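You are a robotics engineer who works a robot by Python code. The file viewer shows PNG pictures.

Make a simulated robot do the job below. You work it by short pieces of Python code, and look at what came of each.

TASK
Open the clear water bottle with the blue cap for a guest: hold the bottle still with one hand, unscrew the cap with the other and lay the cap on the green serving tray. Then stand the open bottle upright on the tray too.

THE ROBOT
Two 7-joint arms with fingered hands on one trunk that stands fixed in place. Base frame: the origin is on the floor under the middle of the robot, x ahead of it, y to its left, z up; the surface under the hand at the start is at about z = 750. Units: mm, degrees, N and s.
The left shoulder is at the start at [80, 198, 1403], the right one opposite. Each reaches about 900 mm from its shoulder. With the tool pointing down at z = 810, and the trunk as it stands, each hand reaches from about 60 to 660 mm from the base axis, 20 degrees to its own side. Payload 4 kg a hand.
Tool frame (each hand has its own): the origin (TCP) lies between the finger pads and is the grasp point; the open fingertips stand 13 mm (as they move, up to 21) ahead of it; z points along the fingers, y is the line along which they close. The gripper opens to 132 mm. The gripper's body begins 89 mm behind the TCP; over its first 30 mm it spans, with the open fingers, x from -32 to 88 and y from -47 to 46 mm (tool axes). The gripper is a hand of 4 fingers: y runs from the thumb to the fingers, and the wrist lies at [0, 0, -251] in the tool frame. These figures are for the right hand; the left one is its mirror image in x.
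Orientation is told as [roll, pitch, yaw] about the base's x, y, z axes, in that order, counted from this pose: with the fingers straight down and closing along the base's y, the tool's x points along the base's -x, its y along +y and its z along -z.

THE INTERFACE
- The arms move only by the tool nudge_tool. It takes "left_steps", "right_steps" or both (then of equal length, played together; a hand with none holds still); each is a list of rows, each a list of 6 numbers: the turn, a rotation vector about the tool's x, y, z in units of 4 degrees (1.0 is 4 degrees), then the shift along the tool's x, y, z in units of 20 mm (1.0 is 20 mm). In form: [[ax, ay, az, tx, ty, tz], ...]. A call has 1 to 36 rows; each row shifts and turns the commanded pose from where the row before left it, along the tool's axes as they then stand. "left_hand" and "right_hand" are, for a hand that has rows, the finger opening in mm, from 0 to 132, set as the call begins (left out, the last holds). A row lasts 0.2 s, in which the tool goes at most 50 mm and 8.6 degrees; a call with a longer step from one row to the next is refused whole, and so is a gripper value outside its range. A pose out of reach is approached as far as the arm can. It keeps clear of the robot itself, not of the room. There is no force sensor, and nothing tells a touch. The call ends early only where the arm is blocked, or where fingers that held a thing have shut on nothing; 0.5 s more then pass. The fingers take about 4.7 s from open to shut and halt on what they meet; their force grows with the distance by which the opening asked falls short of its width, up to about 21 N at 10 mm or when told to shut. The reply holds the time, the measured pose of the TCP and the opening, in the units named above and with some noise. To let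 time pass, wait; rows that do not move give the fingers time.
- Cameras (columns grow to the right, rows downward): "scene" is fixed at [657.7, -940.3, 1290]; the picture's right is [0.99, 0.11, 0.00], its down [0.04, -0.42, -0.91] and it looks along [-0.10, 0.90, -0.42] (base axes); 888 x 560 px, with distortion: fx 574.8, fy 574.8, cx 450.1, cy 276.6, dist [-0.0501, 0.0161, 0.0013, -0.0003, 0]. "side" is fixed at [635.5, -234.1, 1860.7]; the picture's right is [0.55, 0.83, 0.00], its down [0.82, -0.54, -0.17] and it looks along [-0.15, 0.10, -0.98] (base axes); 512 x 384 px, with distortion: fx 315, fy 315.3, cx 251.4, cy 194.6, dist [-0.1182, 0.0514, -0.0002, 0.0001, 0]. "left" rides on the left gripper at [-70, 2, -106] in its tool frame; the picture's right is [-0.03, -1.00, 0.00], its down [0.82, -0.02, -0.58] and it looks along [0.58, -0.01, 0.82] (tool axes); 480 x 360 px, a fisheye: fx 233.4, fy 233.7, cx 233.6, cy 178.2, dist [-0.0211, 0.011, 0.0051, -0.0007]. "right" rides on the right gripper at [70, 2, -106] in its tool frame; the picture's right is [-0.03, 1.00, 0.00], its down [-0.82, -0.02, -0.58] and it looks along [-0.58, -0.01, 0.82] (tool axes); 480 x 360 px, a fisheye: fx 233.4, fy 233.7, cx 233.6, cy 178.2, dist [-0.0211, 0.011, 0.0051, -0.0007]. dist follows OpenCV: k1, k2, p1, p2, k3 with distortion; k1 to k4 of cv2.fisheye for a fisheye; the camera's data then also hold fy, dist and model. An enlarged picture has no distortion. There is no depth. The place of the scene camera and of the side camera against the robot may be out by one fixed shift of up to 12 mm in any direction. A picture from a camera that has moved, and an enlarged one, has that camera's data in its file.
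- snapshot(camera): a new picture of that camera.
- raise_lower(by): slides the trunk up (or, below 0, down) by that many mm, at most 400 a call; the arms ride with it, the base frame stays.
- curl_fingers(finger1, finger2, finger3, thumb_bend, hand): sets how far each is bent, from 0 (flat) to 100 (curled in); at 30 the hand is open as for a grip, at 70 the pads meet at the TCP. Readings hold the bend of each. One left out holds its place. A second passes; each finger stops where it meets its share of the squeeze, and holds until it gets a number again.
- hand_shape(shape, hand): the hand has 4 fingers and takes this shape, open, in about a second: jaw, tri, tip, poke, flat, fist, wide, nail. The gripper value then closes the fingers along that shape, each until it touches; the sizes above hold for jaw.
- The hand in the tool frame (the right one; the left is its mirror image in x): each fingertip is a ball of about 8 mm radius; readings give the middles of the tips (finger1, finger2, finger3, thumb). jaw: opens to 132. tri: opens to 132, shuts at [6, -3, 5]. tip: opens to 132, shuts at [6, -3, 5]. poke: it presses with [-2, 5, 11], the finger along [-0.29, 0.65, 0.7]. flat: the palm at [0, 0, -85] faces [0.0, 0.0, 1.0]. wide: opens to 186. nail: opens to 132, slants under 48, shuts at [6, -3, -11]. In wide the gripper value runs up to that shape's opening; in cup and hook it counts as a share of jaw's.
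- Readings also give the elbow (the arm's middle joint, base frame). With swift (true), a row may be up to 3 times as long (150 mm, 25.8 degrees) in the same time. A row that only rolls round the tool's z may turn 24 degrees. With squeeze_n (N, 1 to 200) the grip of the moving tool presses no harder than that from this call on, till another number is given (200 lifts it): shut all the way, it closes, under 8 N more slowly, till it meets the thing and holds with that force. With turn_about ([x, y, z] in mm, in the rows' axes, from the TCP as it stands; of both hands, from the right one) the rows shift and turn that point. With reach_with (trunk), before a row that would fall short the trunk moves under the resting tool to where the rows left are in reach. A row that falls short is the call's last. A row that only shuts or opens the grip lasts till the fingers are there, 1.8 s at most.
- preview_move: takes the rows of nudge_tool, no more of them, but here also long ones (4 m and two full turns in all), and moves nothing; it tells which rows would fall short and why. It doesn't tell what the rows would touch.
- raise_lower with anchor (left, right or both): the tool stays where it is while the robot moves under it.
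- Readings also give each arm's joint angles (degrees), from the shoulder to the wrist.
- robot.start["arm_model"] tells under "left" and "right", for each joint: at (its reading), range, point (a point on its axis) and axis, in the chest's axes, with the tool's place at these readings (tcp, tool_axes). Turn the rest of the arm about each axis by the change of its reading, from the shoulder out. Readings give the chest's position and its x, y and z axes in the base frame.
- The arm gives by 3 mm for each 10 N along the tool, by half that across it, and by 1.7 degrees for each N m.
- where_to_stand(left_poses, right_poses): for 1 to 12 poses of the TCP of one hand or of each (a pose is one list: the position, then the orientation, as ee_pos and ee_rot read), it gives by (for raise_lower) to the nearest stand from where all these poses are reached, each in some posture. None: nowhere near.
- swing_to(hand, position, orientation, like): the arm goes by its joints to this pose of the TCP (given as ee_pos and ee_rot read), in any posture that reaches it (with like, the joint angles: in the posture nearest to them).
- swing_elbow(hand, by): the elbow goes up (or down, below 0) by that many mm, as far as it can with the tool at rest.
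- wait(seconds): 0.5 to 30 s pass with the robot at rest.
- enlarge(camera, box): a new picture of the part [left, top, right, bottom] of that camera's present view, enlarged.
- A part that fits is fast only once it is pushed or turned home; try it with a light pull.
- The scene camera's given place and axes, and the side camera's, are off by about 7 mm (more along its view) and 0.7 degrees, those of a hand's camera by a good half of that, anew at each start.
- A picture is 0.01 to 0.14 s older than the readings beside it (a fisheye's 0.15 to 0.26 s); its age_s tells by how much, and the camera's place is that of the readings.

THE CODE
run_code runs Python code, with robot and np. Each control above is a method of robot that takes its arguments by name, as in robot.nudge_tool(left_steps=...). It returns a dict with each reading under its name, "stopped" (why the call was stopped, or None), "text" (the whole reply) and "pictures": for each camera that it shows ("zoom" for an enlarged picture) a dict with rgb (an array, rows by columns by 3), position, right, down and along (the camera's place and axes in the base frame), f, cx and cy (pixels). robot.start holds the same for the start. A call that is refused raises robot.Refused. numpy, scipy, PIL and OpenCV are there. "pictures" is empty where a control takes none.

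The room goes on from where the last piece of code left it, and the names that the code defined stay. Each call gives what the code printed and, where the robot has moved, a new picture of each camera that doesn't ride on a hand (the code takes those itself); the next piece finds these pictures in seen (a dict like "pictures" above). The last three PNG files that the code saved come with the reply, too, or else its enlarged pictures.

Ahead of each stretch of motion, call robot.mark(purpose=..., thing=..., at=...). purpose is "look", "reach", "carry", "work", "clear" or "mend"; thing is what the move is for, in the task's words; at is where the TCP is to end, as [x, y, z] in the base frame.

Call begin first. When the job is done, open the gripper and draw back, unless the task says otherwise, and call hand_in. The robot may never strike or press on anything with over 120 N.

Request:
begin()

```text
The code runs in /workdir/runs/start0.
time_s: 0.0
left_ee_pos: [604.9, 194.8, 1125.1]
left_ee_rot: [0.1, 0.0, 0.1]
left_grip_width: 132.1
left_shape: jaw
left_bend: [30.0, 30.0, 30.0, 30.0]
left_fingertips: [[-17.9, 73.9, 5.4], [18.2, 73.3, 4.5], [17.9, -73.3, 5.3], [-17.4, -73.9, 5.0]]
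left_joint angles: [-0.2, 22.5, 62.8, 31.9, 109.0, 160.4, -160.7]
left_elbow: [312.8, 198.1, 1270.8]
right_ee_pos: [322.4, -216.7, 1060.4]
right_ee_rot: [0.0, 0.0, 0.0]
right_grip_width: 131.8
right_shape: jaw
right_bend: [30.0, 30.0, 30.0, 30.0]
right_fingertips: [[17.7, 73.9, 5.4], [-18.5, 73.9, 5.1], [-17.1, -74.5, 5.5], [18.1, -74.2, 5.0]]
right_joint angles: [4.6, -66.0, 93.0, 91.1, 105.8, 163.9, 11.2]
right_elbow: [35.7, -194.9, 1199.1]
trunk travel left (down, up): [-812.0, 28.0]
chest position: [2.3, 0.0, 1401.9]
chest axes: [[1.0, -0.0002, -0.0019], [0.0002, 1.0, 0.0], [0.0019, 0.0, 1.0]]
at 0 s; pictures: scene, side
```

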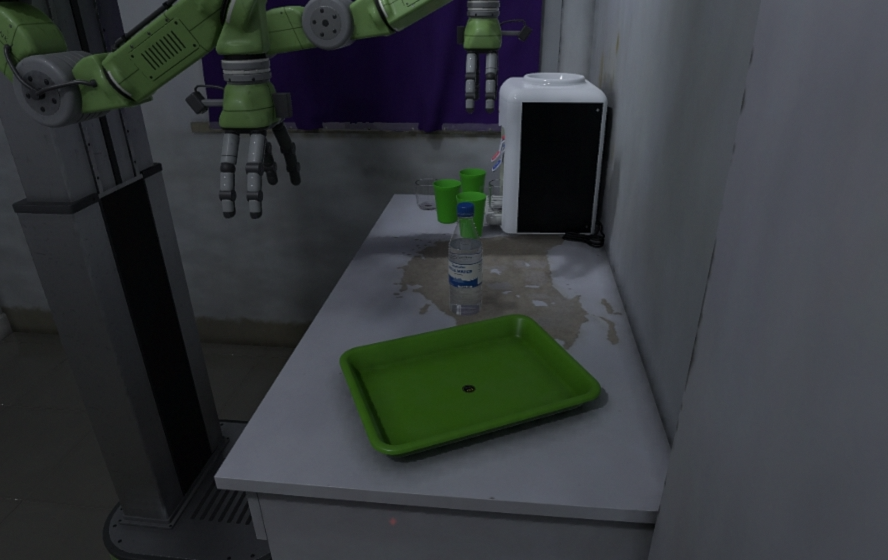

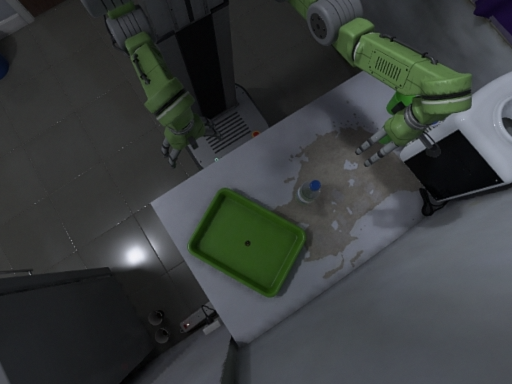

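```python
import numpy as np, cv2
from PIL import Image
print(robot.start.keys())
print(robot.start['arm_model'])
for k,v in robot.start['pictures'].items():
    print(k,{a:b for a,b in v.items() if a!='rgb'})
z1=robot.enlarge(camera='scene',box=[400,185,540,325])
p=z1['pictures']['zoom']; print({a:b for a,b in p.items() if a!='rgb'}, p['rgb'].shape)
Image.fromarray(p['rgb']).save('z1.png')
z2=robot.enlarge(camera='side',box=[270,155,350,225])
p=z2['pictures']['zoom']; print({a:b for a,b in p.items() if a!='rgb'}, p['rgb'].shape)
Image.fromarray(p['rgb']).save('z2.png')
z3=robot.enlarge(camera='scene',box=[320,290,620,480])
p=z3['pictures']['zoom']; print({a:b for a,b in p.items() if a!='rgb'}, p['rgb'].shape)
Image.fromarray(p['rgb']).save('z3.png')
```

```text
dict_keys(['stopped', 'text', 'time_s', 'left_ee_pos', 'left_ee_rot', 'left_grip_width', 'left_shape', 'left_bend', 'left_fingertips', 'left_joint angles', 'left_elbow', 'right_ee_pos', 'right_ee_rot', 'right_grip_width', 'right_shape', 'right_bend', 'right_fingertips', 'right_joint angles', 'right_elbow', 'trunk travel left (down, up)', 'chest position', 'chest axes', 'pictures', 'arm_model'])
{'left': {'at': [-0.23, 22.54, 62.81, 31.91, 109.04, 160.45, -160.74], 'range': [[-107.0, 107.0], [-66.0, 124.0], [-26.0, 95.0], [2.0, 147.0], [-164.0, 164.0], [-164.0, 164.0], [-172.0, 172.0]], 'point': [[77.2, 197.6, 100.3], [77.4, 197.6, 0.3], [142.0, 197.3, -154.7], [312.3, 196.6, -132.1], [415.6, 196.2, -119.2], [599.8, 195.4, -23.7], [600.1, 195.4, -93.7]], 'axis': [[-0.0019, 0.0, 1.0], [-0.0041, -1.0, 0.0], [-0.0041, -1.0, 0.0], [-0.0041, -1.0, 0.0], [-0.888, 0.0036, -0.4599], [-0.8194, 0.2859, 0.4968], [-0.0039, 0.0006, 1.0]], 'slides': [False, False, False, False, False, False, False], 'tcp': [600.8, 195.3, -275.1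], 'tool_axes': [[-1.0, 0.0, -0.0039], [0.0, 1.0, -0.0006], [0.0039, -0.0006, -1.0]]}, 'right': {'at': [4.63, -66.0, 92.97, 91.13, 105.84, 163.85, 11.22], 'range': [[-107.0, 107.0], [-66.0, 124.0], [-26.0, 95.0], [2.0, 147.0], [-164.0, 164.0], [-164.0, 164.0], [-172.0, 172.0]], 'point': [[77.2, -197.5, 100.3], [77.4, -197.5, 0.3], [-75.4, -185.1, -68.3], [32.7, -193.8, -201.4], [135.5, -202.2, -187.0], [317.7, -216.9, -89.0], [317.9, -216.9, -159.0]], 'axis': [[0.0019, 0.0, -1.0], [-0.0807, -0.9967, -0.0001], [-0.0807, -0.9967, -0.0001], [-0.0807, -0.9967, -0.0001], [0.8784, -0.0712, 0.4726], [0.8509, 0.1682, -0.4977], [0.0029, -0.0001, -1.0]], 'slides': [False, False, False, False, False, False, False], 'tcp': [318.4, -217.0, -340.3], 'tool_axes': [[-1.0, 0.0003, -0.0029], [0.0003, 1.0, -0.0001], [0.0029, -0.0001, -1.0]]}}
scene {'position': array([ 657.7, -940.3, 1290. ]), 'right': array([0.9944, 0.1054, 0.    ]), 'down': array([ 0.0447, -0.4217, -0.9056]), 'along': array([-0.0954,  0.9006, -0.4241]), 'f': 574.8, 'cx': 450.1, 'cy': 276.6, 'fy': 574.8, 'dist': array([-0.0501,  0.0161,  0.0013, -0.0003,  0.    ]), 'model': 'radial', 'age_s': 0.084}
right {'position': array([ 252.7, -215.1, 1168.2]), 'right': array([2.520e-02, 9.997e-01, 4.000e-04]), 'down': array([ 0.8164, -0.0208,  0.5771]), 'along': array([ 0.577 , -0.0142, -0.8166]), 'f': 233.4, 'cx': 233.6, 'cy': 178.2, 'fy': 233.7, 'dist': array([-0.0211,  0.011 ,  0.0051, -0.0007]), 'model': 'fisheye', 'age_s': 0.242}
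left {'position': array([ 675.9,  197.2, 1231.5]), 'right': array([ 2.560e-02, -9.997e-01,  2.000e-04]), 'down': array([-0.8162, -0.0208,  0.5773]), 'along': array([-0.5771, -0.0149, -0.8165]), 'f': 233.4, 'cx': 233.6, 'cy': 178.2, 'fy': 233.7, 'dist': array([-0.0211,  0.011 ,  0.0051, -0.0007]), 'model': 'fisheye', 'age_s': 0.23}
side {'position': array([ 635.5, -234.1, 1860.7]), 'right': array([0.5521, 0.8338, 0.    ]), 'down': array([ 0.821 , -0.5436, -0.1745]), 'along': array([-0.1455,  0.0963, -0.9847]), 'f': 315.0, 'cx': 251.4, 'cy': 194.6, 'fy': 315.3, 'dist': array([-1.182e-01,  5.140e-02, -2.000e-04,  1.000e-04,  0.000e+00]), 'model': 'radial', 'age_s': 0.094}
{'position': array([ 657.7, -940.3, 1290. ]), 'right': array([0.9944, 0.1054, 0.    ]), 'down': array([ 0.0447, -0.4217, -0.9056]), 'along': array([-0.0954,  0.9006, -0.4241]), 'f': 2303.2, 'cx': 363.7, 'cy': 368.0, 'age_s': 0.084} (562, 888, 3)
{'position': array([ 635.5, -234.1, 1860.7]), 'right': array([0.5521, 0.8338, 0.    ]), 'down': array([ 0.821 , -0.5436, -0.1745]), 'along': array([-0.1455,  0.0963, -0.9847]), 'f': 1708.3, 'cx': -65.4, 'cy': 217.1, 'age_s': 0.094} (384, 512, 3)
{'position': array([ 657.7, -940.3, 1290. ]), 'right': array([0.9944, 0.1054, 0.    ]), 'down': array([ 0.0447, -0.4217, -0.9056]), 'along': array([-0.0954,  0.9006, -0.4241]), 'f': 1684.5, 'cx': 384.6, 'cy': -39.3, 'age_s': 0.084} (562, 888, 3)
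at 0 s; pictures: z1.png, z2.png, z3.png
```

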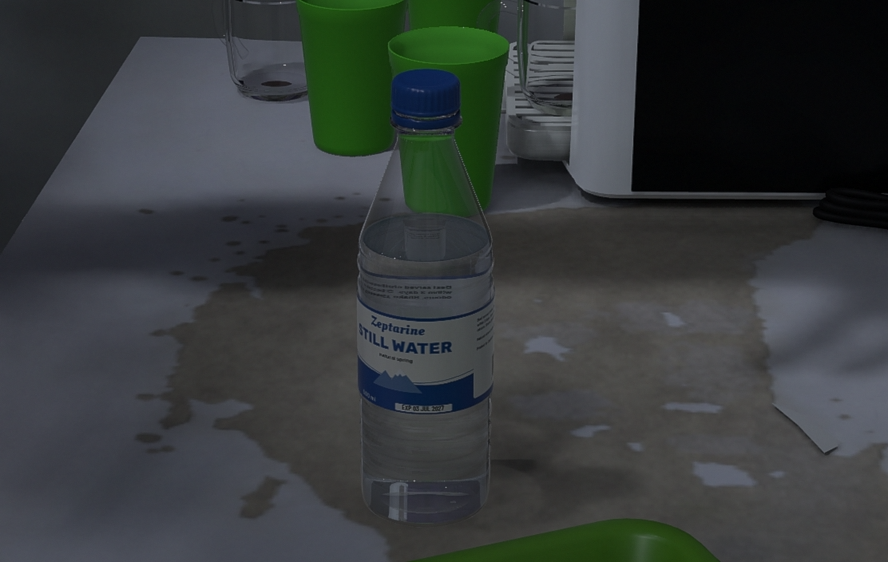

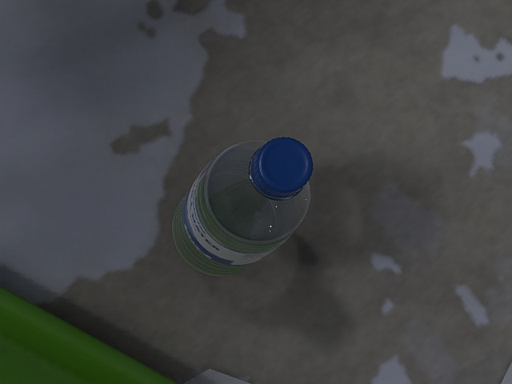

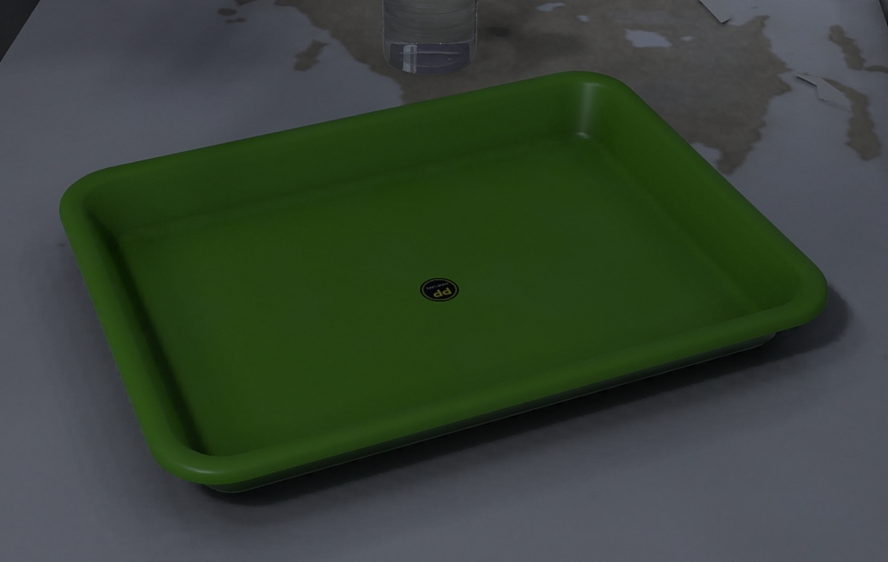

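```python
from scipy.spatial.transform import Rotation as Rot
def ray(p,u,v):
    f=p['f']; fy=p.get('fy',f)
    K=np.array([[f,0,p['cx']],[0,fy,p['cy']],[0,0,1.]])
    pt=np.array([[[u,v]]],float)
    m=p.get('model')
    if m=='fisheye': x,y=cv2.fisheye.undistortPoints(pt,K,np.array(p['dist'],float))[0,0]
    elif m=='radial': x,y=cv2.undistortPoints(pt,K,np.array(p['dist'],float))[0,0]
    else: x,y=(u-p['cx'])/f,(v-p['cy'])/fy
    d=x*p['right']+y*p['down']+p['along']
    return np.array(p['position'],float),d/np.linalg.norm(d)
def proj(p,P):
    P=np.atleast_2d(np.array(P,float))-p['position']
    c=np.stack([P@p['right'],P@p['down'],P@p['along']],1)
    f=p['f']; fy=p.get('fy',f)
    K=np.array([[f,0,p['cx']],[0,fy,p['cy']],[0,0,1.]])
    m=p.get('model')
    if m=='fisheye': return cv2.fisheye.projectPoints(c[None],np.zeros(3),np.zeros(3),K,np.array(p['dist'],float))[0][0]
    d=np.array(p['dist'],float) if m=='radial' else np.zeros(5)
    return cv2.projectPoints(c,np.zeros(3),np.zeros(3),K,d)[0][:,0]
def onz(p,u,v,z):
    o,d=ray(p,u,v); return o+d*(z-o[2])/d[2]
def tri(*rs):
    A=np.zeros((3,3));b=np.zeros(3)
    for o,d in rs:
        M=np.eye(3)-np.outer(d,d);A+=M;b+=M@o
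    P=np.linalg.solve(A,b)
    return P,[float(np.linalg.norm(np.cross(P-o,d))) for o,d in rs]
np.set_printoptions(precision=1,suppress=True)
Z1,Z2,Z3=[z['pictures']['zoom'] for z in (z1,z2,z3)]
print('cap top',tri(ray(Z1,425.5,80),ray(Z2,285.5,164.5)))
S=robot.start['pictures']
print('sticker',tri(ray(Z3,439.5,290),ray(S['side'],247.5,243)))
print('table corner',tri(ray(S['scene'],215,478),ray(S['side'],151,204)))
print('bottle bottom front',onz(Z1,426,524,750), onz(Z1,362,495,750),onz(Z1,490,495,750))
for c in ('left','right'):
    p=robot.snapshot(camera=c)['pictures'][c]
    Image.fromarray(p['rgb']).resize((960,720),Image.LANCZOS).save(c+'.png'); globals()['P0'+c]=p
z4=robot.enlarge(camera='side',box=[140,150,360,320]);Z4=z4['pictures']['zoom']
Image.fromarray(Z4['rgb']).resize((1024,768),Image.LANCZOS).save('z4.png')
```

```text
cap top (array([583.3,  22.4, 977. ]), [0.42303251849444784, 0.4230325184946132])
sticker (array([ 609.2, -231.6,  771.4]), [1.6792191702038883, 1.679219170203835])
table corner (array([ 308.2, -442.1,  765.6]), [3.2766037684627447, 3.2766037684627776])
bottle bottom front [584.9  32.9 750. ] [551.  59. 750.] [614.   65.7 750. ]
at 0 s; pictures: left.png, right.png, z4.png
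```

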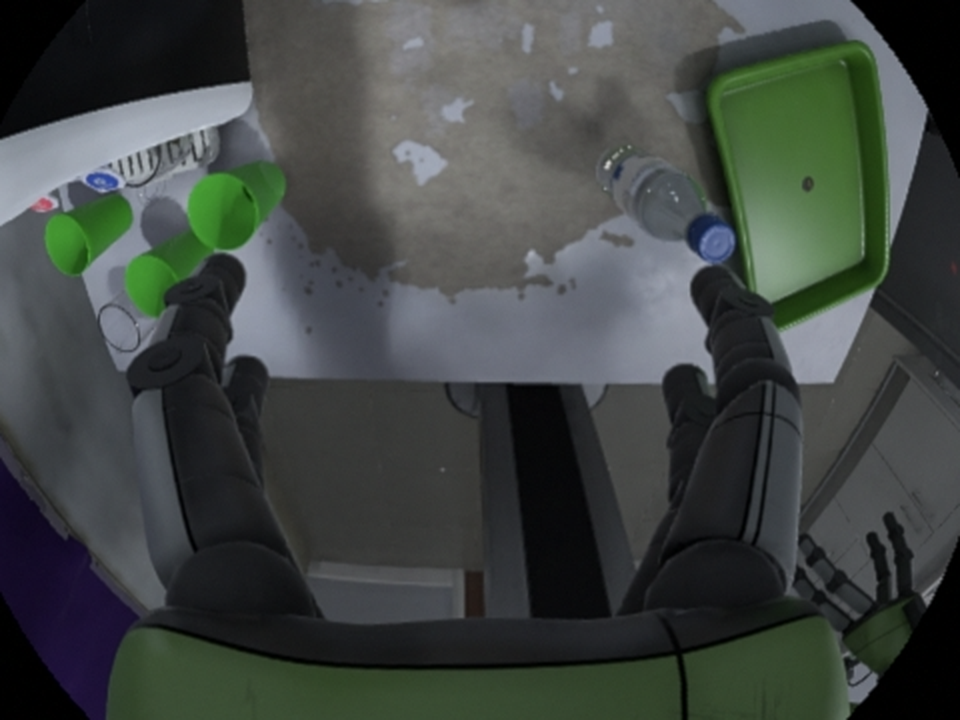

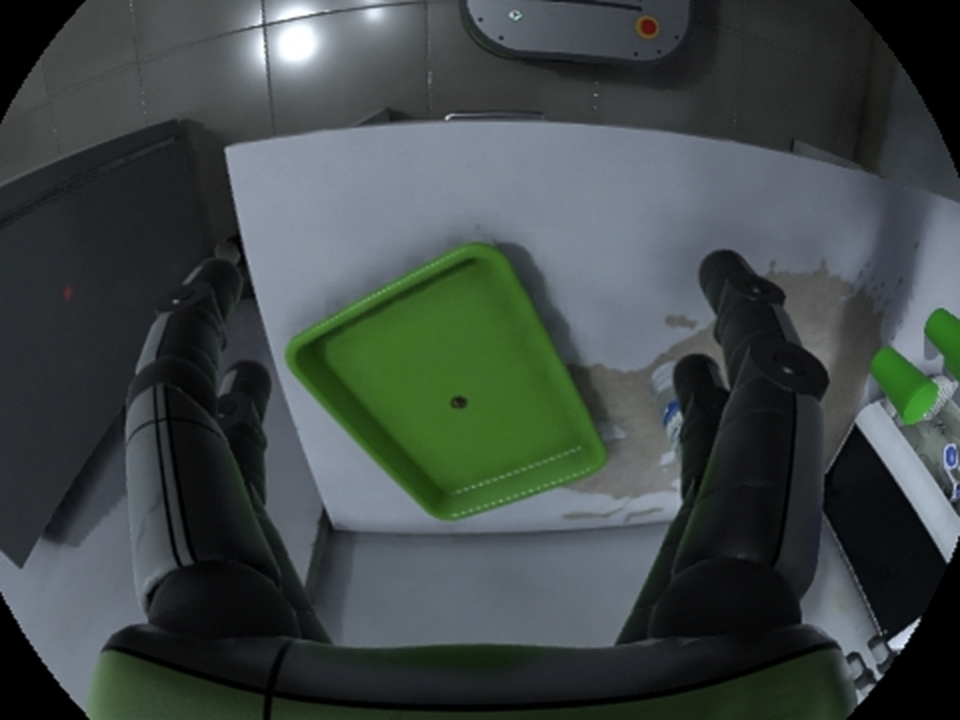

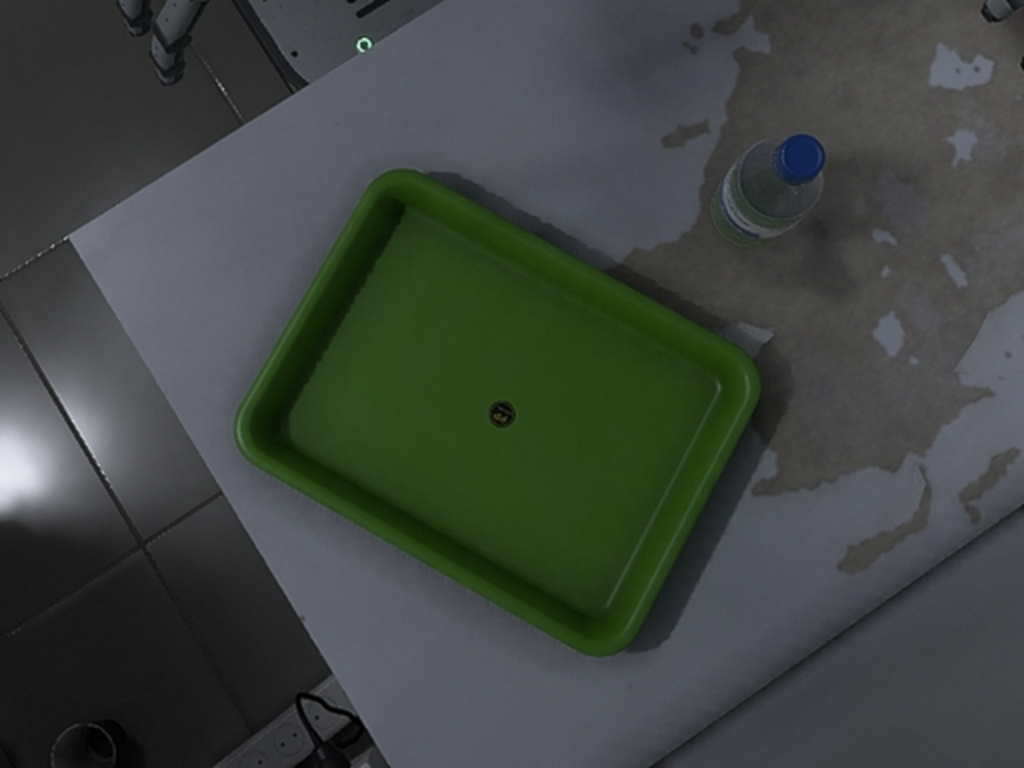

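```python
def zoom(cam,box,name=None,gain=1.0,scale=1):
    p=robot.enlarge(camera=cam,box=box)['pictures']['zoom']
    if name:
        im=np.clip(255*(p['rgb']/255.)**(1/gain),0,255).astype(np.uint8)
        im=Image.fromarray(im)
        if scale!=1: im=im.resize((im.width*scale,im.height*scale),Image.LANCZOS)
        im.save(name)
    return p
R0=np.diag([-1.,1,-1])
def RM(rpy): return Rot.from_euler('xyz',rpy,degrees=True).as_matrix()@R0
def RPY(R): return Rot.from_matrix(R@R0.T).as_euler('xyz',degrees=True)
def tips(r,h): return np.array(r[h+'_ee_pos'])+np.array(r[h+'_fingertips'])@RM(r[h+'_ee_rot']).T
def draw(p,pts,name,gain=1.5,scale=1,rad=None):
    im=np.clip(255*(p['rgb']/255.)**(1/gain),0,255).astype(np.uint8)
    im=cv2.resize(im,None,fx=scale,fy=scale,interpolation=cv2.INTER_CUBIC)
    for P,q in zip(np.atleast_2d(pts),proj(p,pts)):
        q=(q+.5)*scale-.5
        r=2 if rad is None else rad*p['f']*scale/np.dot(P-p['position'],p['along'])
        if np.all(np.abs(q)<5000): cv2.circle(im,(int(q[0]*16),int(q[1]*16)),int(r*16),(255,0,0),1,cv2.LINE_AA,4)
    if name: Image.fromarray(im).save(name)
    return im
st=robot.start
T=np.vstack([tips(st,'left'),tips(st,'right')])
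A=zoom('scene',[200,140,340,230]);draw(A,T,'a.png',rad=8)
B=zoom('scene',[420,50,540,125]);draw(B,T,'b.png',rad=8)
C=zoom('side',[145,110,235,180]);D=zoom('side',[335,115,425,185])
Image.fromarray(np.hstack([draw(C,T,None,rad=8),draw(D,T,None,rad=8)])).resize((1536,576),Image.LANCZOS).save('c.png')
```

```text
at 0 s; pictures: a.png, b.png, c.png
```

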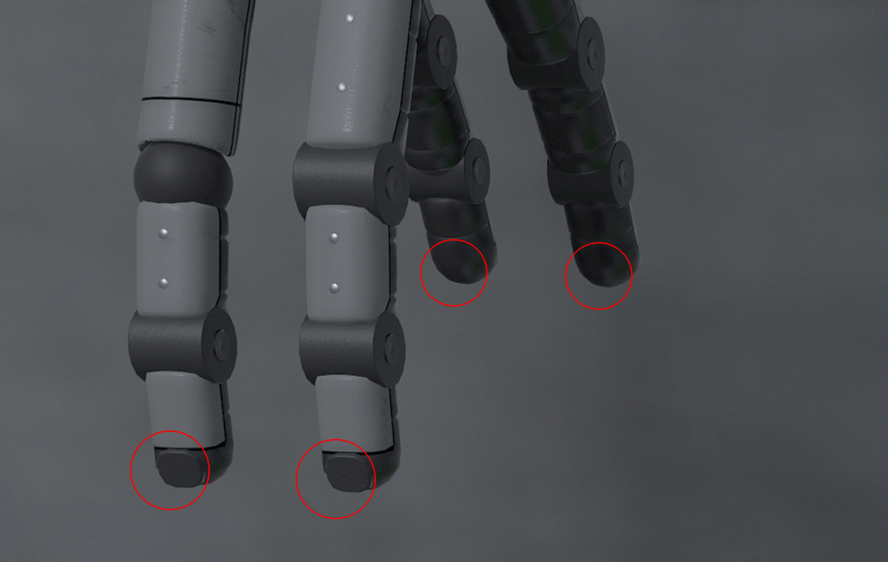

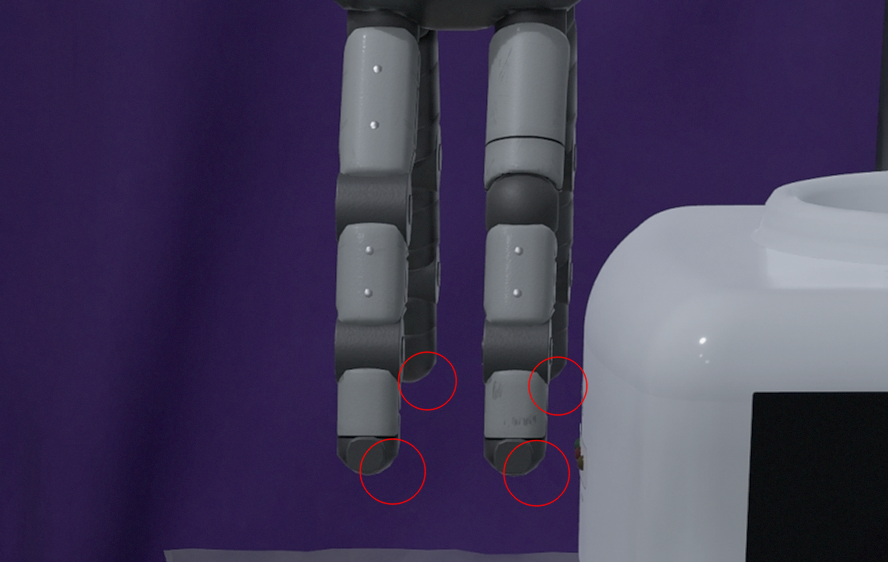

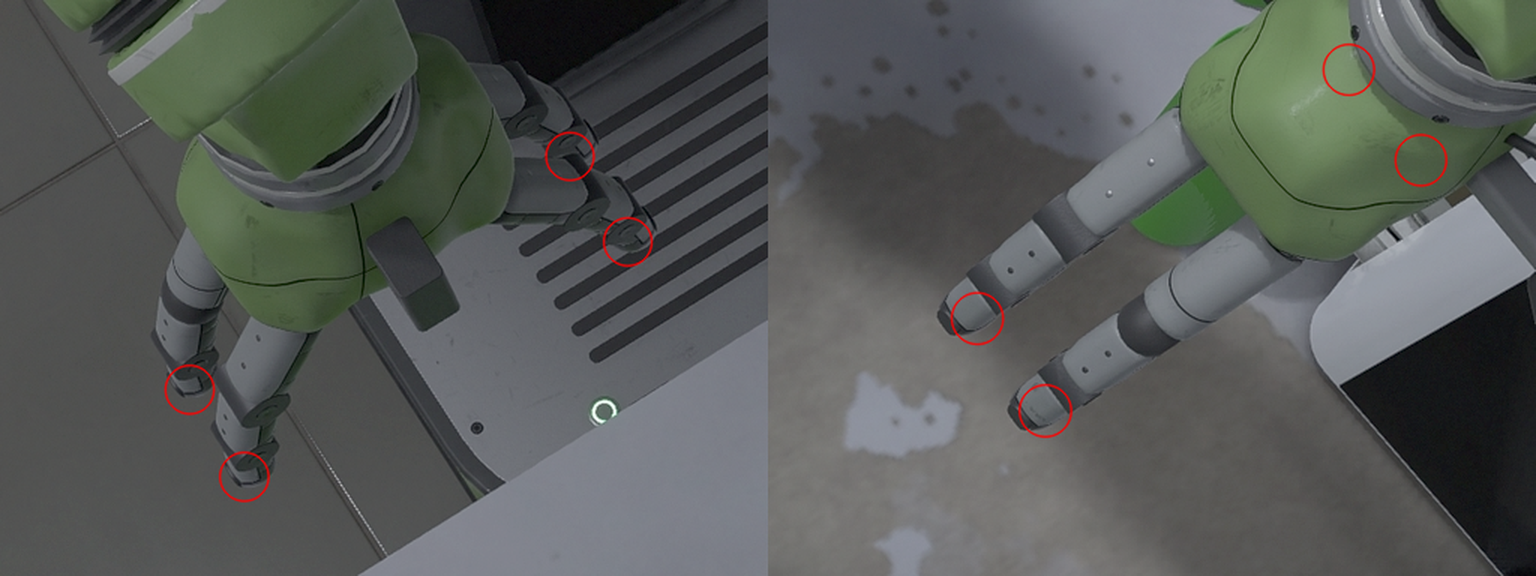

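```python
L1=zoom('left',[280,50,440,200],'a.png',1.3,2)
R1=zoom('right',[100,60,320,270],'b.png',1.3,2)
E=zoom('scene',[190,440,290,510],None);F=zoom('side',[130,185,180,222],None)
im=np.zeros((562,888+512,3),np.uint8);im[:,:888]=E['rgb'];im[:384,888:]=F['rgb'];Image.fromarray(im).save('c.png')
print(L1['rgb'].shape,{a:b for a,b in L1.items() if a!='rgb'})
```

```text
(480, 480, 3) {'position': array([ 675.9,  197.2, 1231.5]), 'right': array([ 0., -1.,  0.]), 'down': array([-0.8, -0. ,  0.6]), 'along': array([-0.6, -0. , -0.8]), 'f': 380.1, 'cx': -77.1, 'cy': 387.6, 'age_s': 0.23}
at 0 s; pictures: a.png, b.png, c.png
```

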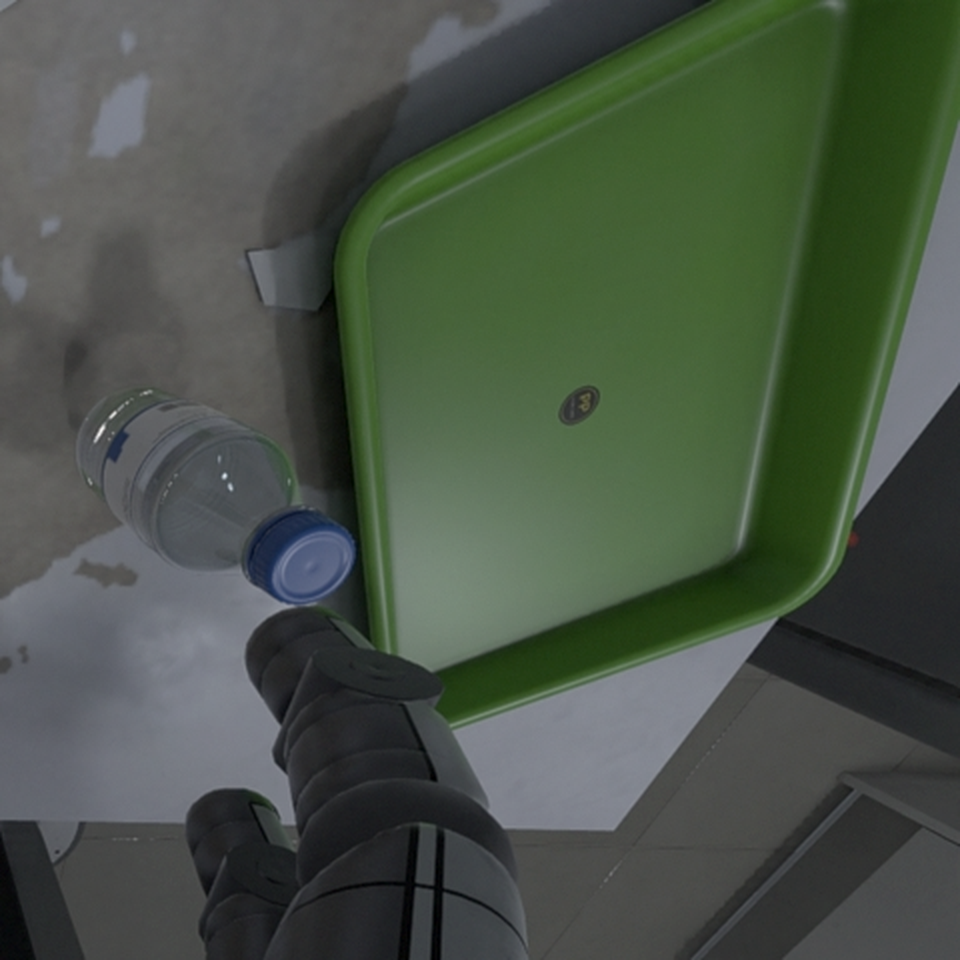

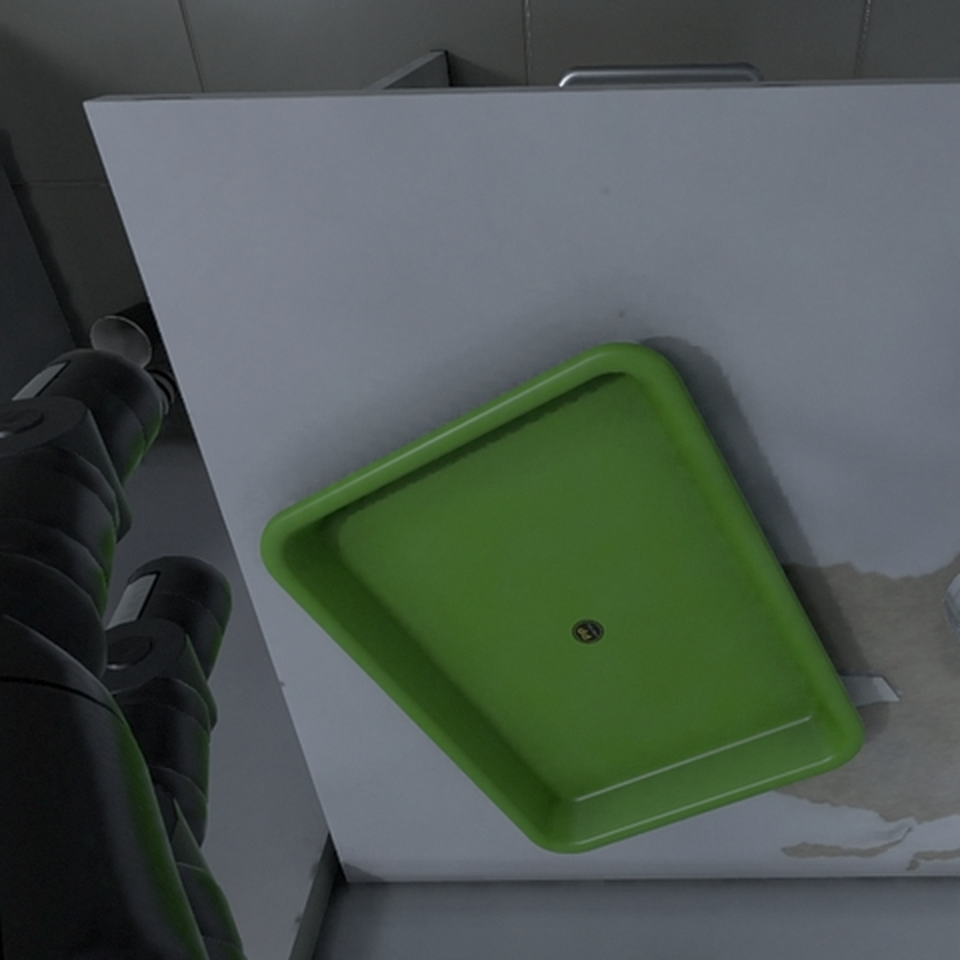

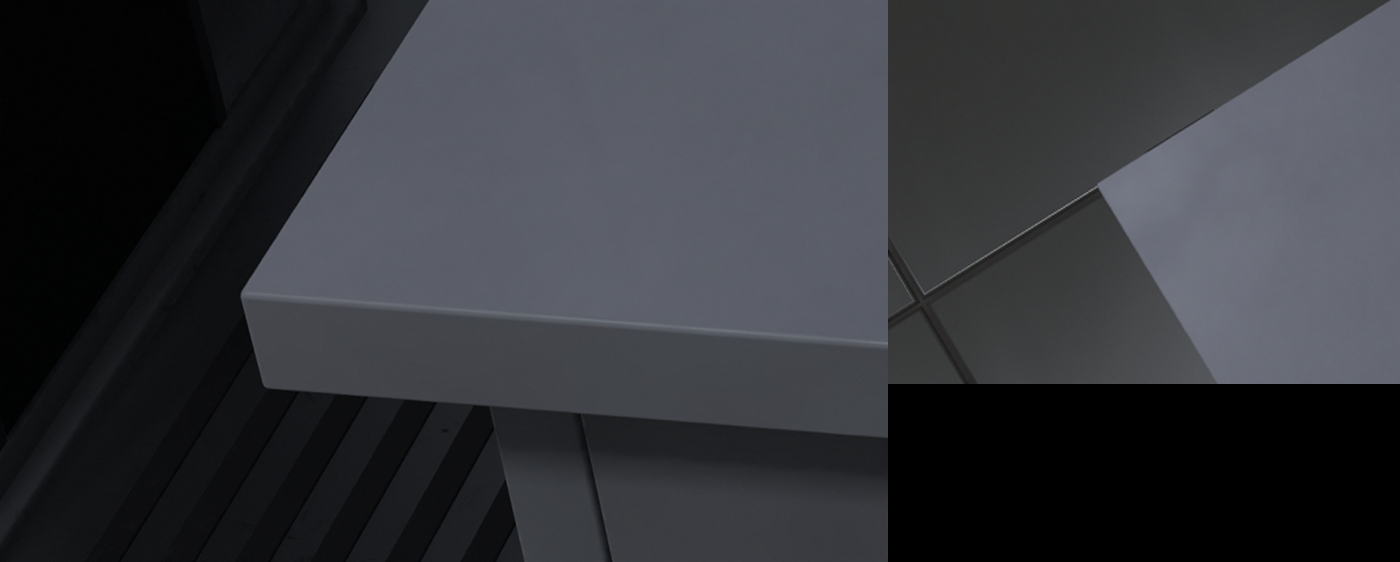

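```python
from scipy.optimize import least_squares
def h(u,v,s=2): return ((u+.5)/s-.5,(v+.5)/s-.5)
CAMS=['scene','side','left','right']
def corr(p,x):
    q=dict(p); M=np.stack([p['right'],p['down'],p['along']],1)
    M2=M@Rot.from_rotvec(np.radians(x[3:6])).as_matrix()
    q['position']=p['position']+M@x[:3]; q['right'],q['down'],q['along']=M2.T
    return q
obs=[ # cam, pic, name or 3D, uv, sigma px
 ('scene',Z1,'cap',(425.5,80),1.5),('side',Z2,'cap',(285.5,164.5),1),('left',L1,'cap',h(312,565),.7),
 ('scene',Z3,'stk',(439.5,290),1),('side',Z4,'stk',h(502,414),.5),('left',L1,'stk',h(579,405.5),.6),('right',R1,'stk',h(587.5,631.5),.6),
 ('scene',E,'cor',(241,294),3),('side',F,'cor',(1097-888,185),2),('left',L1,'cor',h(613,831),1),('right',R1,'cor',h(83,101),1),
 ('scene',Z1,'blob',(262,498),5),('side',Z2,'blob',(140,137),3),('left',L1,'blob',h(106,574),1.5),('right',P0right,'blob',h(681,322),.8),
 ('scene',Z1,'b2',(545,346),3),('side',Z2,'b2',(482,149),3),('left',P0left,'b2',h(456,111),.8),
 ('scene',Z1,'b3',(635,446),1.5),('side',Z2,'b3',(387.5,305),1.5),('left',L1,'b3',h(51,227),.8),
]
TL,TR=T[:4],T[4:]
obs+=[('scene',A,TR[0],(463,249),4),('scene',A,TR[1],(605,253),4),('scene',A,TR[3],(193,447),5),('scene',A,TR[2],(362,452),5),
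      ('scene',B,TL[2],(368,442),4),('scene',B,TL[3],(515,444),4),('scene',B,TL[1],(408,353),4),
      ('side',D,TL[2],h(966-768,309,1.5),3),('side',D,TL[3],h(1036-768,404,1.5),3),
      ('side',C,TR[3],h(189,374,1.5),4),('side',C,TR[2],h(247,464,1.5),4),('side',C,TR[1],h(629,230,1.5),4)]
def bundle(obs):
    names=sorted({o[2] for o in obs if isinstance(o[2],str)})
    X0=[tri(*[ray(o[1],*o[3]) for o in obs if isinstance(o[2],str) and o[2]==n])[0] for n in names]
    def res(x):
        r=[]
        for cam,p,n,uv,s in obs:
            i=CAMS.index(cam); P=x[24+3*names.index(n):][:3] if isinstance(n,str) else n
            r+=list((proj(corr(p,x[6*i:6*i+6]),P)[0]-uv)/s)
        r+=list(x[:24]/np.array([7,7,9,.5,.5,.5]*2+[2.5,2.5,3.5,.3,.3,.3]*2))
        return np.array(r)
    s=least_squares(res,np.r_[np.zeros(24),np.ravel(X0)])
    sd=np.sqrt(np.diag(np.linalg.inv(s.jac.T@s.jac)))
    for k,n in enumerate(names): print(n,s.x[24+3*k:27+3*k],sd[24+3*k:27+3*k])
    print(np.round(s.x[:24].reshape(4,6),2).tolist()); print(s.fun)
    return {c:s.x[6*i:6*i+6] for i,c in enumerate(CAMS)},{n:s.x[24+3*k:27+3*k] for k,n in enumerate(names)}
CE,PT=bundle(obs)
```

```text
b2 [638.8 205.6 752.7] [1.5 2.3 2.5]
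b3 [688.4  90.4 752.1] [1.2 1.6 1.6]
blob [505.8  20.1 750.5] [1.5 1.8 2.2]
cap [586.8  25.7 966. ] [0.7 1.  0.9]
cor [ 299.5 -446.   749.9] [1.2 1.5 1.8]
stk [ 612.5 -231.2  752.4] [1.2 1.3 1.5]
[[3.26, 4.59, -20.92, -0.41, -0.08, 0.5], [-4.55, 5.2, -3.08, 0.11, 0.38, -0.08], [-0.58, 0.49, -2.88, 0.39, 0.26, 0.12], [0.65, 0.31, 2.33, 0.03, 0.19, -0.13]]
[ 0.9 -0.1 -0.4  0.1 -0.3  0.4  0.3  0.   0.1 -0.1  0.2  0.2  0.  -0.4
 -0.3  0.1  0.3 -0.3  0.2 -0.3 -0.   0.4 -0.4  0.3  0.1 -0.1  0.2 -0.2
  0.3  0.1 -0.4  0.1  0.3 -0.   0.2 -0.2 -0.7 -0.1 -0.2  0.2 -0.2 -0.6
  0.6  0.6  0.5  0.1  0.2 -0.4 -1.3  0.1  0.8  0.2 -0.6 -0.3 -0.4 -0.2
  0.8  0.2  0.3 -0.5 -0.1  0.7 -0.7  0.2 -0.6  0.3  0.5  0.7 -2.3 -0.8
 -0.2  1.  -0.6  0.7 -0.3  0.2  0.8 -0.2 -0.2  0.2 -0.8  1.3  0.9  0.4
  0.3  0.1  0.7  0.1  0.6 -0.4]
at 0 s; pictures: none, as the robot has not moved
```

```python
def cz(cam,box,name=None,gain=1.4,scale=1): return corr(zoom(cam,box,name,gain,scale),CE[cam])
def cs(cam): return corr(robot.snapshot(camera=cam)['pictures'][cam],CE[cam])
Z1c=corr(Z1,CE['scene']);Z3c=corr(Z3,CE['scene']);Z4c=corr(Z4,CE['side'])
cap=PT['cap']
def onplane(p,u,v,c):
    o,d=ray(p,u,v); n=np.array([c[0]-o[0],c[1]-o[1],0]); return o+d*((c-o)@n)/(d@n)
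for uv in [(392,90),(460,90),(391,113),(461,113),(398,135),(455,135),(361,232),(491,232),(357,300),(494,300),(358,380),(493,380),(362,490),(490,490)]:
    print(uv,onplane(Z1c,*uv,cap))
print('front bottom',onz(Z1c,426,524,750))
for z in (780,785,790):
  print(z,[onz(Z4c,*h(*uv),z)[:2] for uv in [(400,169),(234,430),(598,656),(761,385)]])
  print(z,[onz(Z3c,*uv,z)[:2] for uv in [(65,190),(185,478),(828,293),(610,74)]])
Sc=cs('scene');Sd=cs('side');Lc=cs('left');Rc=cs('right')
print('cup near rim',tri(ray(Z1c,449,44),ray(Lc,*h(222,211))))
print('disp',onz(Sc,503,233,750),onz(Sc,595,236,750),'wall',onz(Sc,625,330,750),onz(Sc,668,440,750))
G=cz('scene',[440,195,492,228],'a.png',1.6)
H=cz('scene',[390,60,640,260],'b.png',1.5)
```

```text
(392, 90) [571.2  24.5 961.2]
(460, 90) [601.7  26.9 961.2]
(391, 113) [570.7  24.5 950.3]
(461, 113) [602.3  26.9 950.3]
(398, 135) [573.9  24.7 939.8]
(455, 135) [599.7  26.7 939.8]
(361, 232) [556.7  23.4 892.3]
(491, 232) [616.7  28.  892.4]
(357, 300) [554.5  23.2 857.9]
(494, 300) [618.6  28.2 858.1]
(358, 380) [554.6  23.2 816.1]
(493, 380) [618.8  28.2 816.4]
(362, 490) [556.   23.3 756.5]
(490, 490) [618.2  28.2 756.8]
front bottom [588.9   3.9 750. ]
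780 [array([ 407.1, -193.2]), array([ 509.4, -410.4]), array([ 802.7, -270.3]), array([705.5, -51.7])]
780 [array([ 401.8, -196.3]), array([ 515.3, -412. ]), array([ 808.6, -253. ]), array([704. , -38.5])]
785 [array([ 408.2, -193.5]), array([ 510. , -409.6]), array([ 802. , -270.1]), array([705.2, -52.5])]
785 [array([ 404.3, -203.8]), array([ 516.7, -417.3]), array([ 807.2, -259.9]), array([703.6, -47.4])]
790 [array([ 409.3, -193.7]), array([ 510.6, -408.9]), array([ 801.2, -270. ]), array([704.9, -53.4])]
790 [array([ 406.9, -211.2]), array([ 518.1, -422.6]), array([ 805.7, -266.8]), array([703.2, -56.4])]
cup near rim (array([570.8, 414.4, 860. ]), [0.3560470902561159, 0.3560470902561673])
disp [651.7 449.7 750. ] [888.7 448.7 750. ] wall [885.5 -24.8 750. ] [ 895.1 -320.9  750. ]
at 0 s; pictures: a.png, b.png
```

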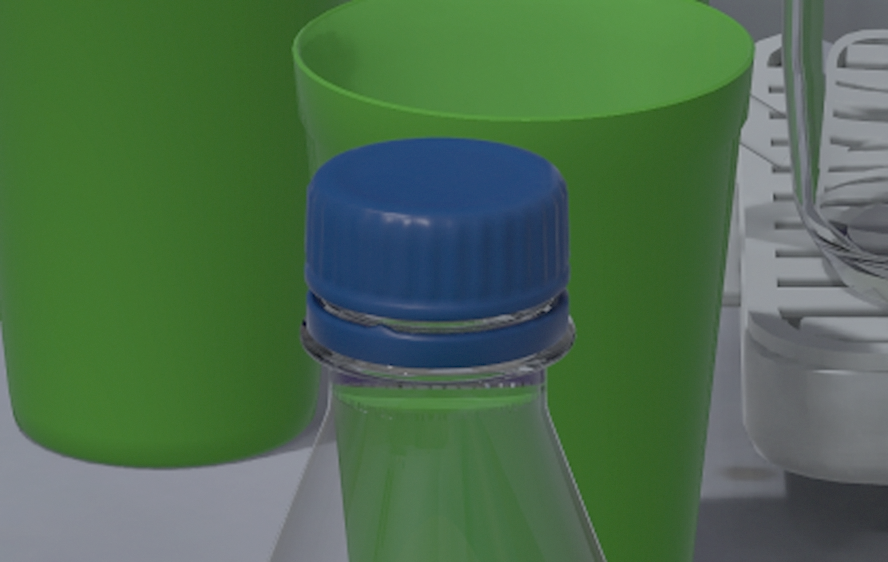

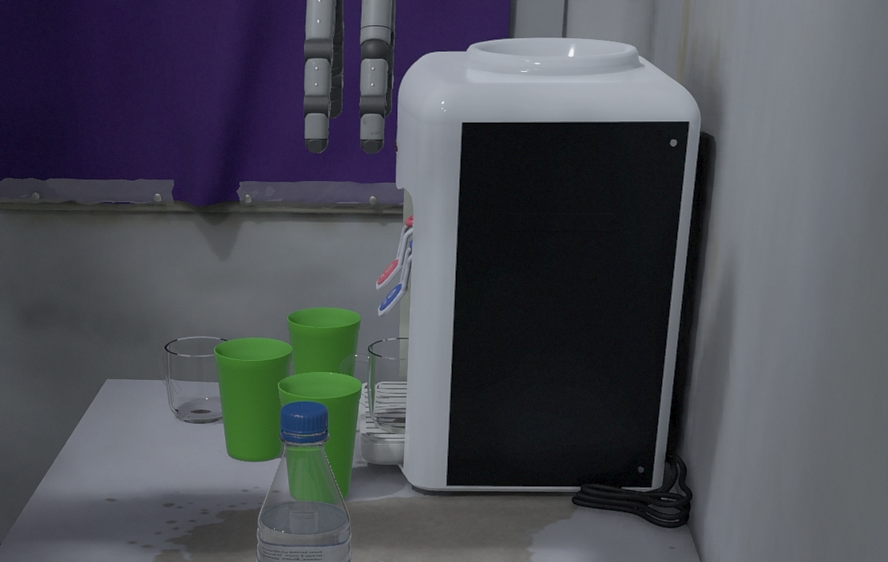

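```python
AM=robot.start['arm_model']
def fk(hand,q,full=False):
    m=AM[hand]; R=np.eye(3); t=np.zeros(3); pts=[]
    for i in range(7):
        p=np.array(m['point'][i]); a=np.array(m['axis'][i]); a/=np.linalg.norm(a)
        pts.append(R@p+t)
        Ri=Rot.from_rotvec(a*np.radians(q[i]-m['at'][i])).as_matrix()
        t=R@(p-Ri@p)+t; R=R@Ri
    P=R@np.array(m['tcp'])+t; O=R@np.array(m['tool_axes']).T
    return (P,O,np.array(pts)) if full else (P,O)
def ik(hand,P,O,q0,cz_=1402,w=.02):
    lo,hi=np.array(AM[hand]['range']).T; q0=np.clip(q0,lo+.01,hi-.01)
    def r(q):
        p,o=fk(hand,q)
        return np.r_[p+[2.3,0,cz_]-P,5*np.degrees(Rot.from_matrix(o@O.T).as_rotvec()),w*(q-q0)]
    s=least_squares(r,q0,bounds=(lo,hi))
    return s.x,np.linalg.norm(s.fun[:6])
for pit in (-90,-80):
  for yaw in (-20,-35,-50):
    d=RM([0,pit,yaw])[:,2]
    g=np.array([587,26,845.])
    LP=[list(g)+[0,pit,yaw],list(g-80*d)+[0,pit,yaw],[600,-190,848,0,pit,yaw-10],[600,-100,910,0,pit,yaw-5]]
    RP=[[587,26,966,0,0,0],[587,26,1020,0,0,0],[550,-290,770,0,0,0]]
    r=robot.where_to_stand(left_poses=[[float(a) for a in x] for x in LP],right_poses=RP)
    print(pit,yaw,r['text'])
ql=np.array(st['left_joint angles']);qr=np.array(st['right_joint angles'])
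for c in (1402,1330,1280,1230):
    print(c)
    for pit,yaw in ((-90,-20),(-90,-40),(-80,-20),(-80,-40),(-80,-60)):
        q,e=ik('left',np.array([587,26,845.]),RM([0,pit,yaw]),ql,c); print('  L',pit,yaw,q,round(e,1))
    for P in ([587,26,966],[587,26,1020],[550,-290,770]):
        q,e=ik('right',np.array(P,float),RM([0,0,0]),qr,c); print('  R',P,q,round(e,1))
```

```text
-90 -20 by: -200.0
-90 -35 by: -200.0
-90 -50 by: -200.0
-80 -20 by: -200.0
-80 -35 by: -200.0
-80 -50 by: -200.0
1402
  L -90 -20 [-11.1   8.2 -12.   60.6 164.  -37.6 -58.9] 32.3
  L -90 -40 [ -1.8  15.6   3.1  24.1 151.5 -67.7 -41.6] 0.1
  L -80 -20 [-15.4   5.2 -11.6  69.4 164.  -19.8 -65.7] 9.9
  L -80 -40 [ -2.2  -4.6  34.9  20.6 134.  -51.7 -33.4] 0.0
  L -80 -60 [  6.4  28.3   6.5   7.6 123.2 -78.8 -25.2] 0.1
  R [587, 26, 966] [-23.8  30.3  28.6  40.5 136.9 123.8  70.7] 0.0
  R [587, 26, 1020] [-23.8  30.6  33.1  43.3 128.6 136.6  62.3] 0.0
  R [550, -290, 770] [ 11.1  21.1  18.6  34.3 154.1  88.1  53. ] 0.1
1330
  L -90 -20 [-14.6   1.4 -11.7  80.1 164.  -23.5 -63.5] 13.2
  L -90 -40 [ -1.8 -12.5  39.1  32.5 137.9 -55.5 -29.3] 0.0
  L -80 -20 [-17.6 -20.   29.8  62.9 164.   -8.7 -70.2] 0.0
  L -80 -40 [ -2.2 -22.9  67.3  13.5 126.3 -48.  -25.5] 0.0
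  L -80 -60 [  6.4  -0.6  53.9   2.  116.7 -76.6 -12. ] 0.0
  R [587, 26, 966] [-23.8  31.1  34.3  43.9 125.3 141.   59.1] 0.0
  R [587, 26, 1020] [-23.8  33.7  37.5  44.5 113.  156.1  46.7] 0.0
  R [550, -290, 770] [ 11.1  11.3  32.8  43.4 146.4 106.1  45.3] 0.0
1280
  L -90 -20 [-16.8  -2.6  -9.9  91.2 164.  -13.3 -67.7] 3.5
  L -90 -40 [ -1.8 -24.2  57.2  32.  131.8 -51.9 -23.2] 0.0
  L -80 -20 [-17.6 -35.2  58.4  51.5 157.1  -6.5 -64.4] 0.1
  L -80 -40 [ -2.2 -31.9  86.    6.7 122.8 -46.7 -21.7] 0.0
  L -80 -60 [  6.4 -10.7  70.7   2.  113.3 -76.1  -4.8] 0.0
  R [587, 26, 966] [-23.8  33.5  37.2  44.6 114.1 154.8  47.8] 0.0
  R [587, 26, 1020] [-23.8  35.3  47.9  34.8 105.7 164.   39.5] 0.0
  R [550, -290, 770] [ 11.1   8.   39.7  47.7 140.5 117.5  39.4] 0.0
1230
  L -90 -20 [-17.6 -26.6  35.3  73.8 164.   -8.9 -69.7] 0.0
  L -90 -40 [ -1.8 -34.1  74.1  29.3 127.1 -49.6 -18.3] 0.0
  L -80 -20 [-17.6 -47.7  82.5  40.5 154.3  -5.9 -61.8] 0.1
  L -80 -40 [ -2.2 -41.   95.   14.3 113.1 -44.2 -10.9] 0.1
  L -80 -60 [  6.4 -18.2  84.2   2.  110.4 -76.    1.8] 0.0
  R [587, 26, 966] [-23.8  35.2  46.8  36.  105.7 164.   39.5] 0.0
  R [587, 26, 1020] [-23.8  39.4  58.4  20.2 105.7 164.   39.5] 0.0
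  R [550, -290, 770] [ 11.1   6.5  45.6  50.7 133.6 129.   32.5] 0.0
at 0 s; pictures: scene, side
```

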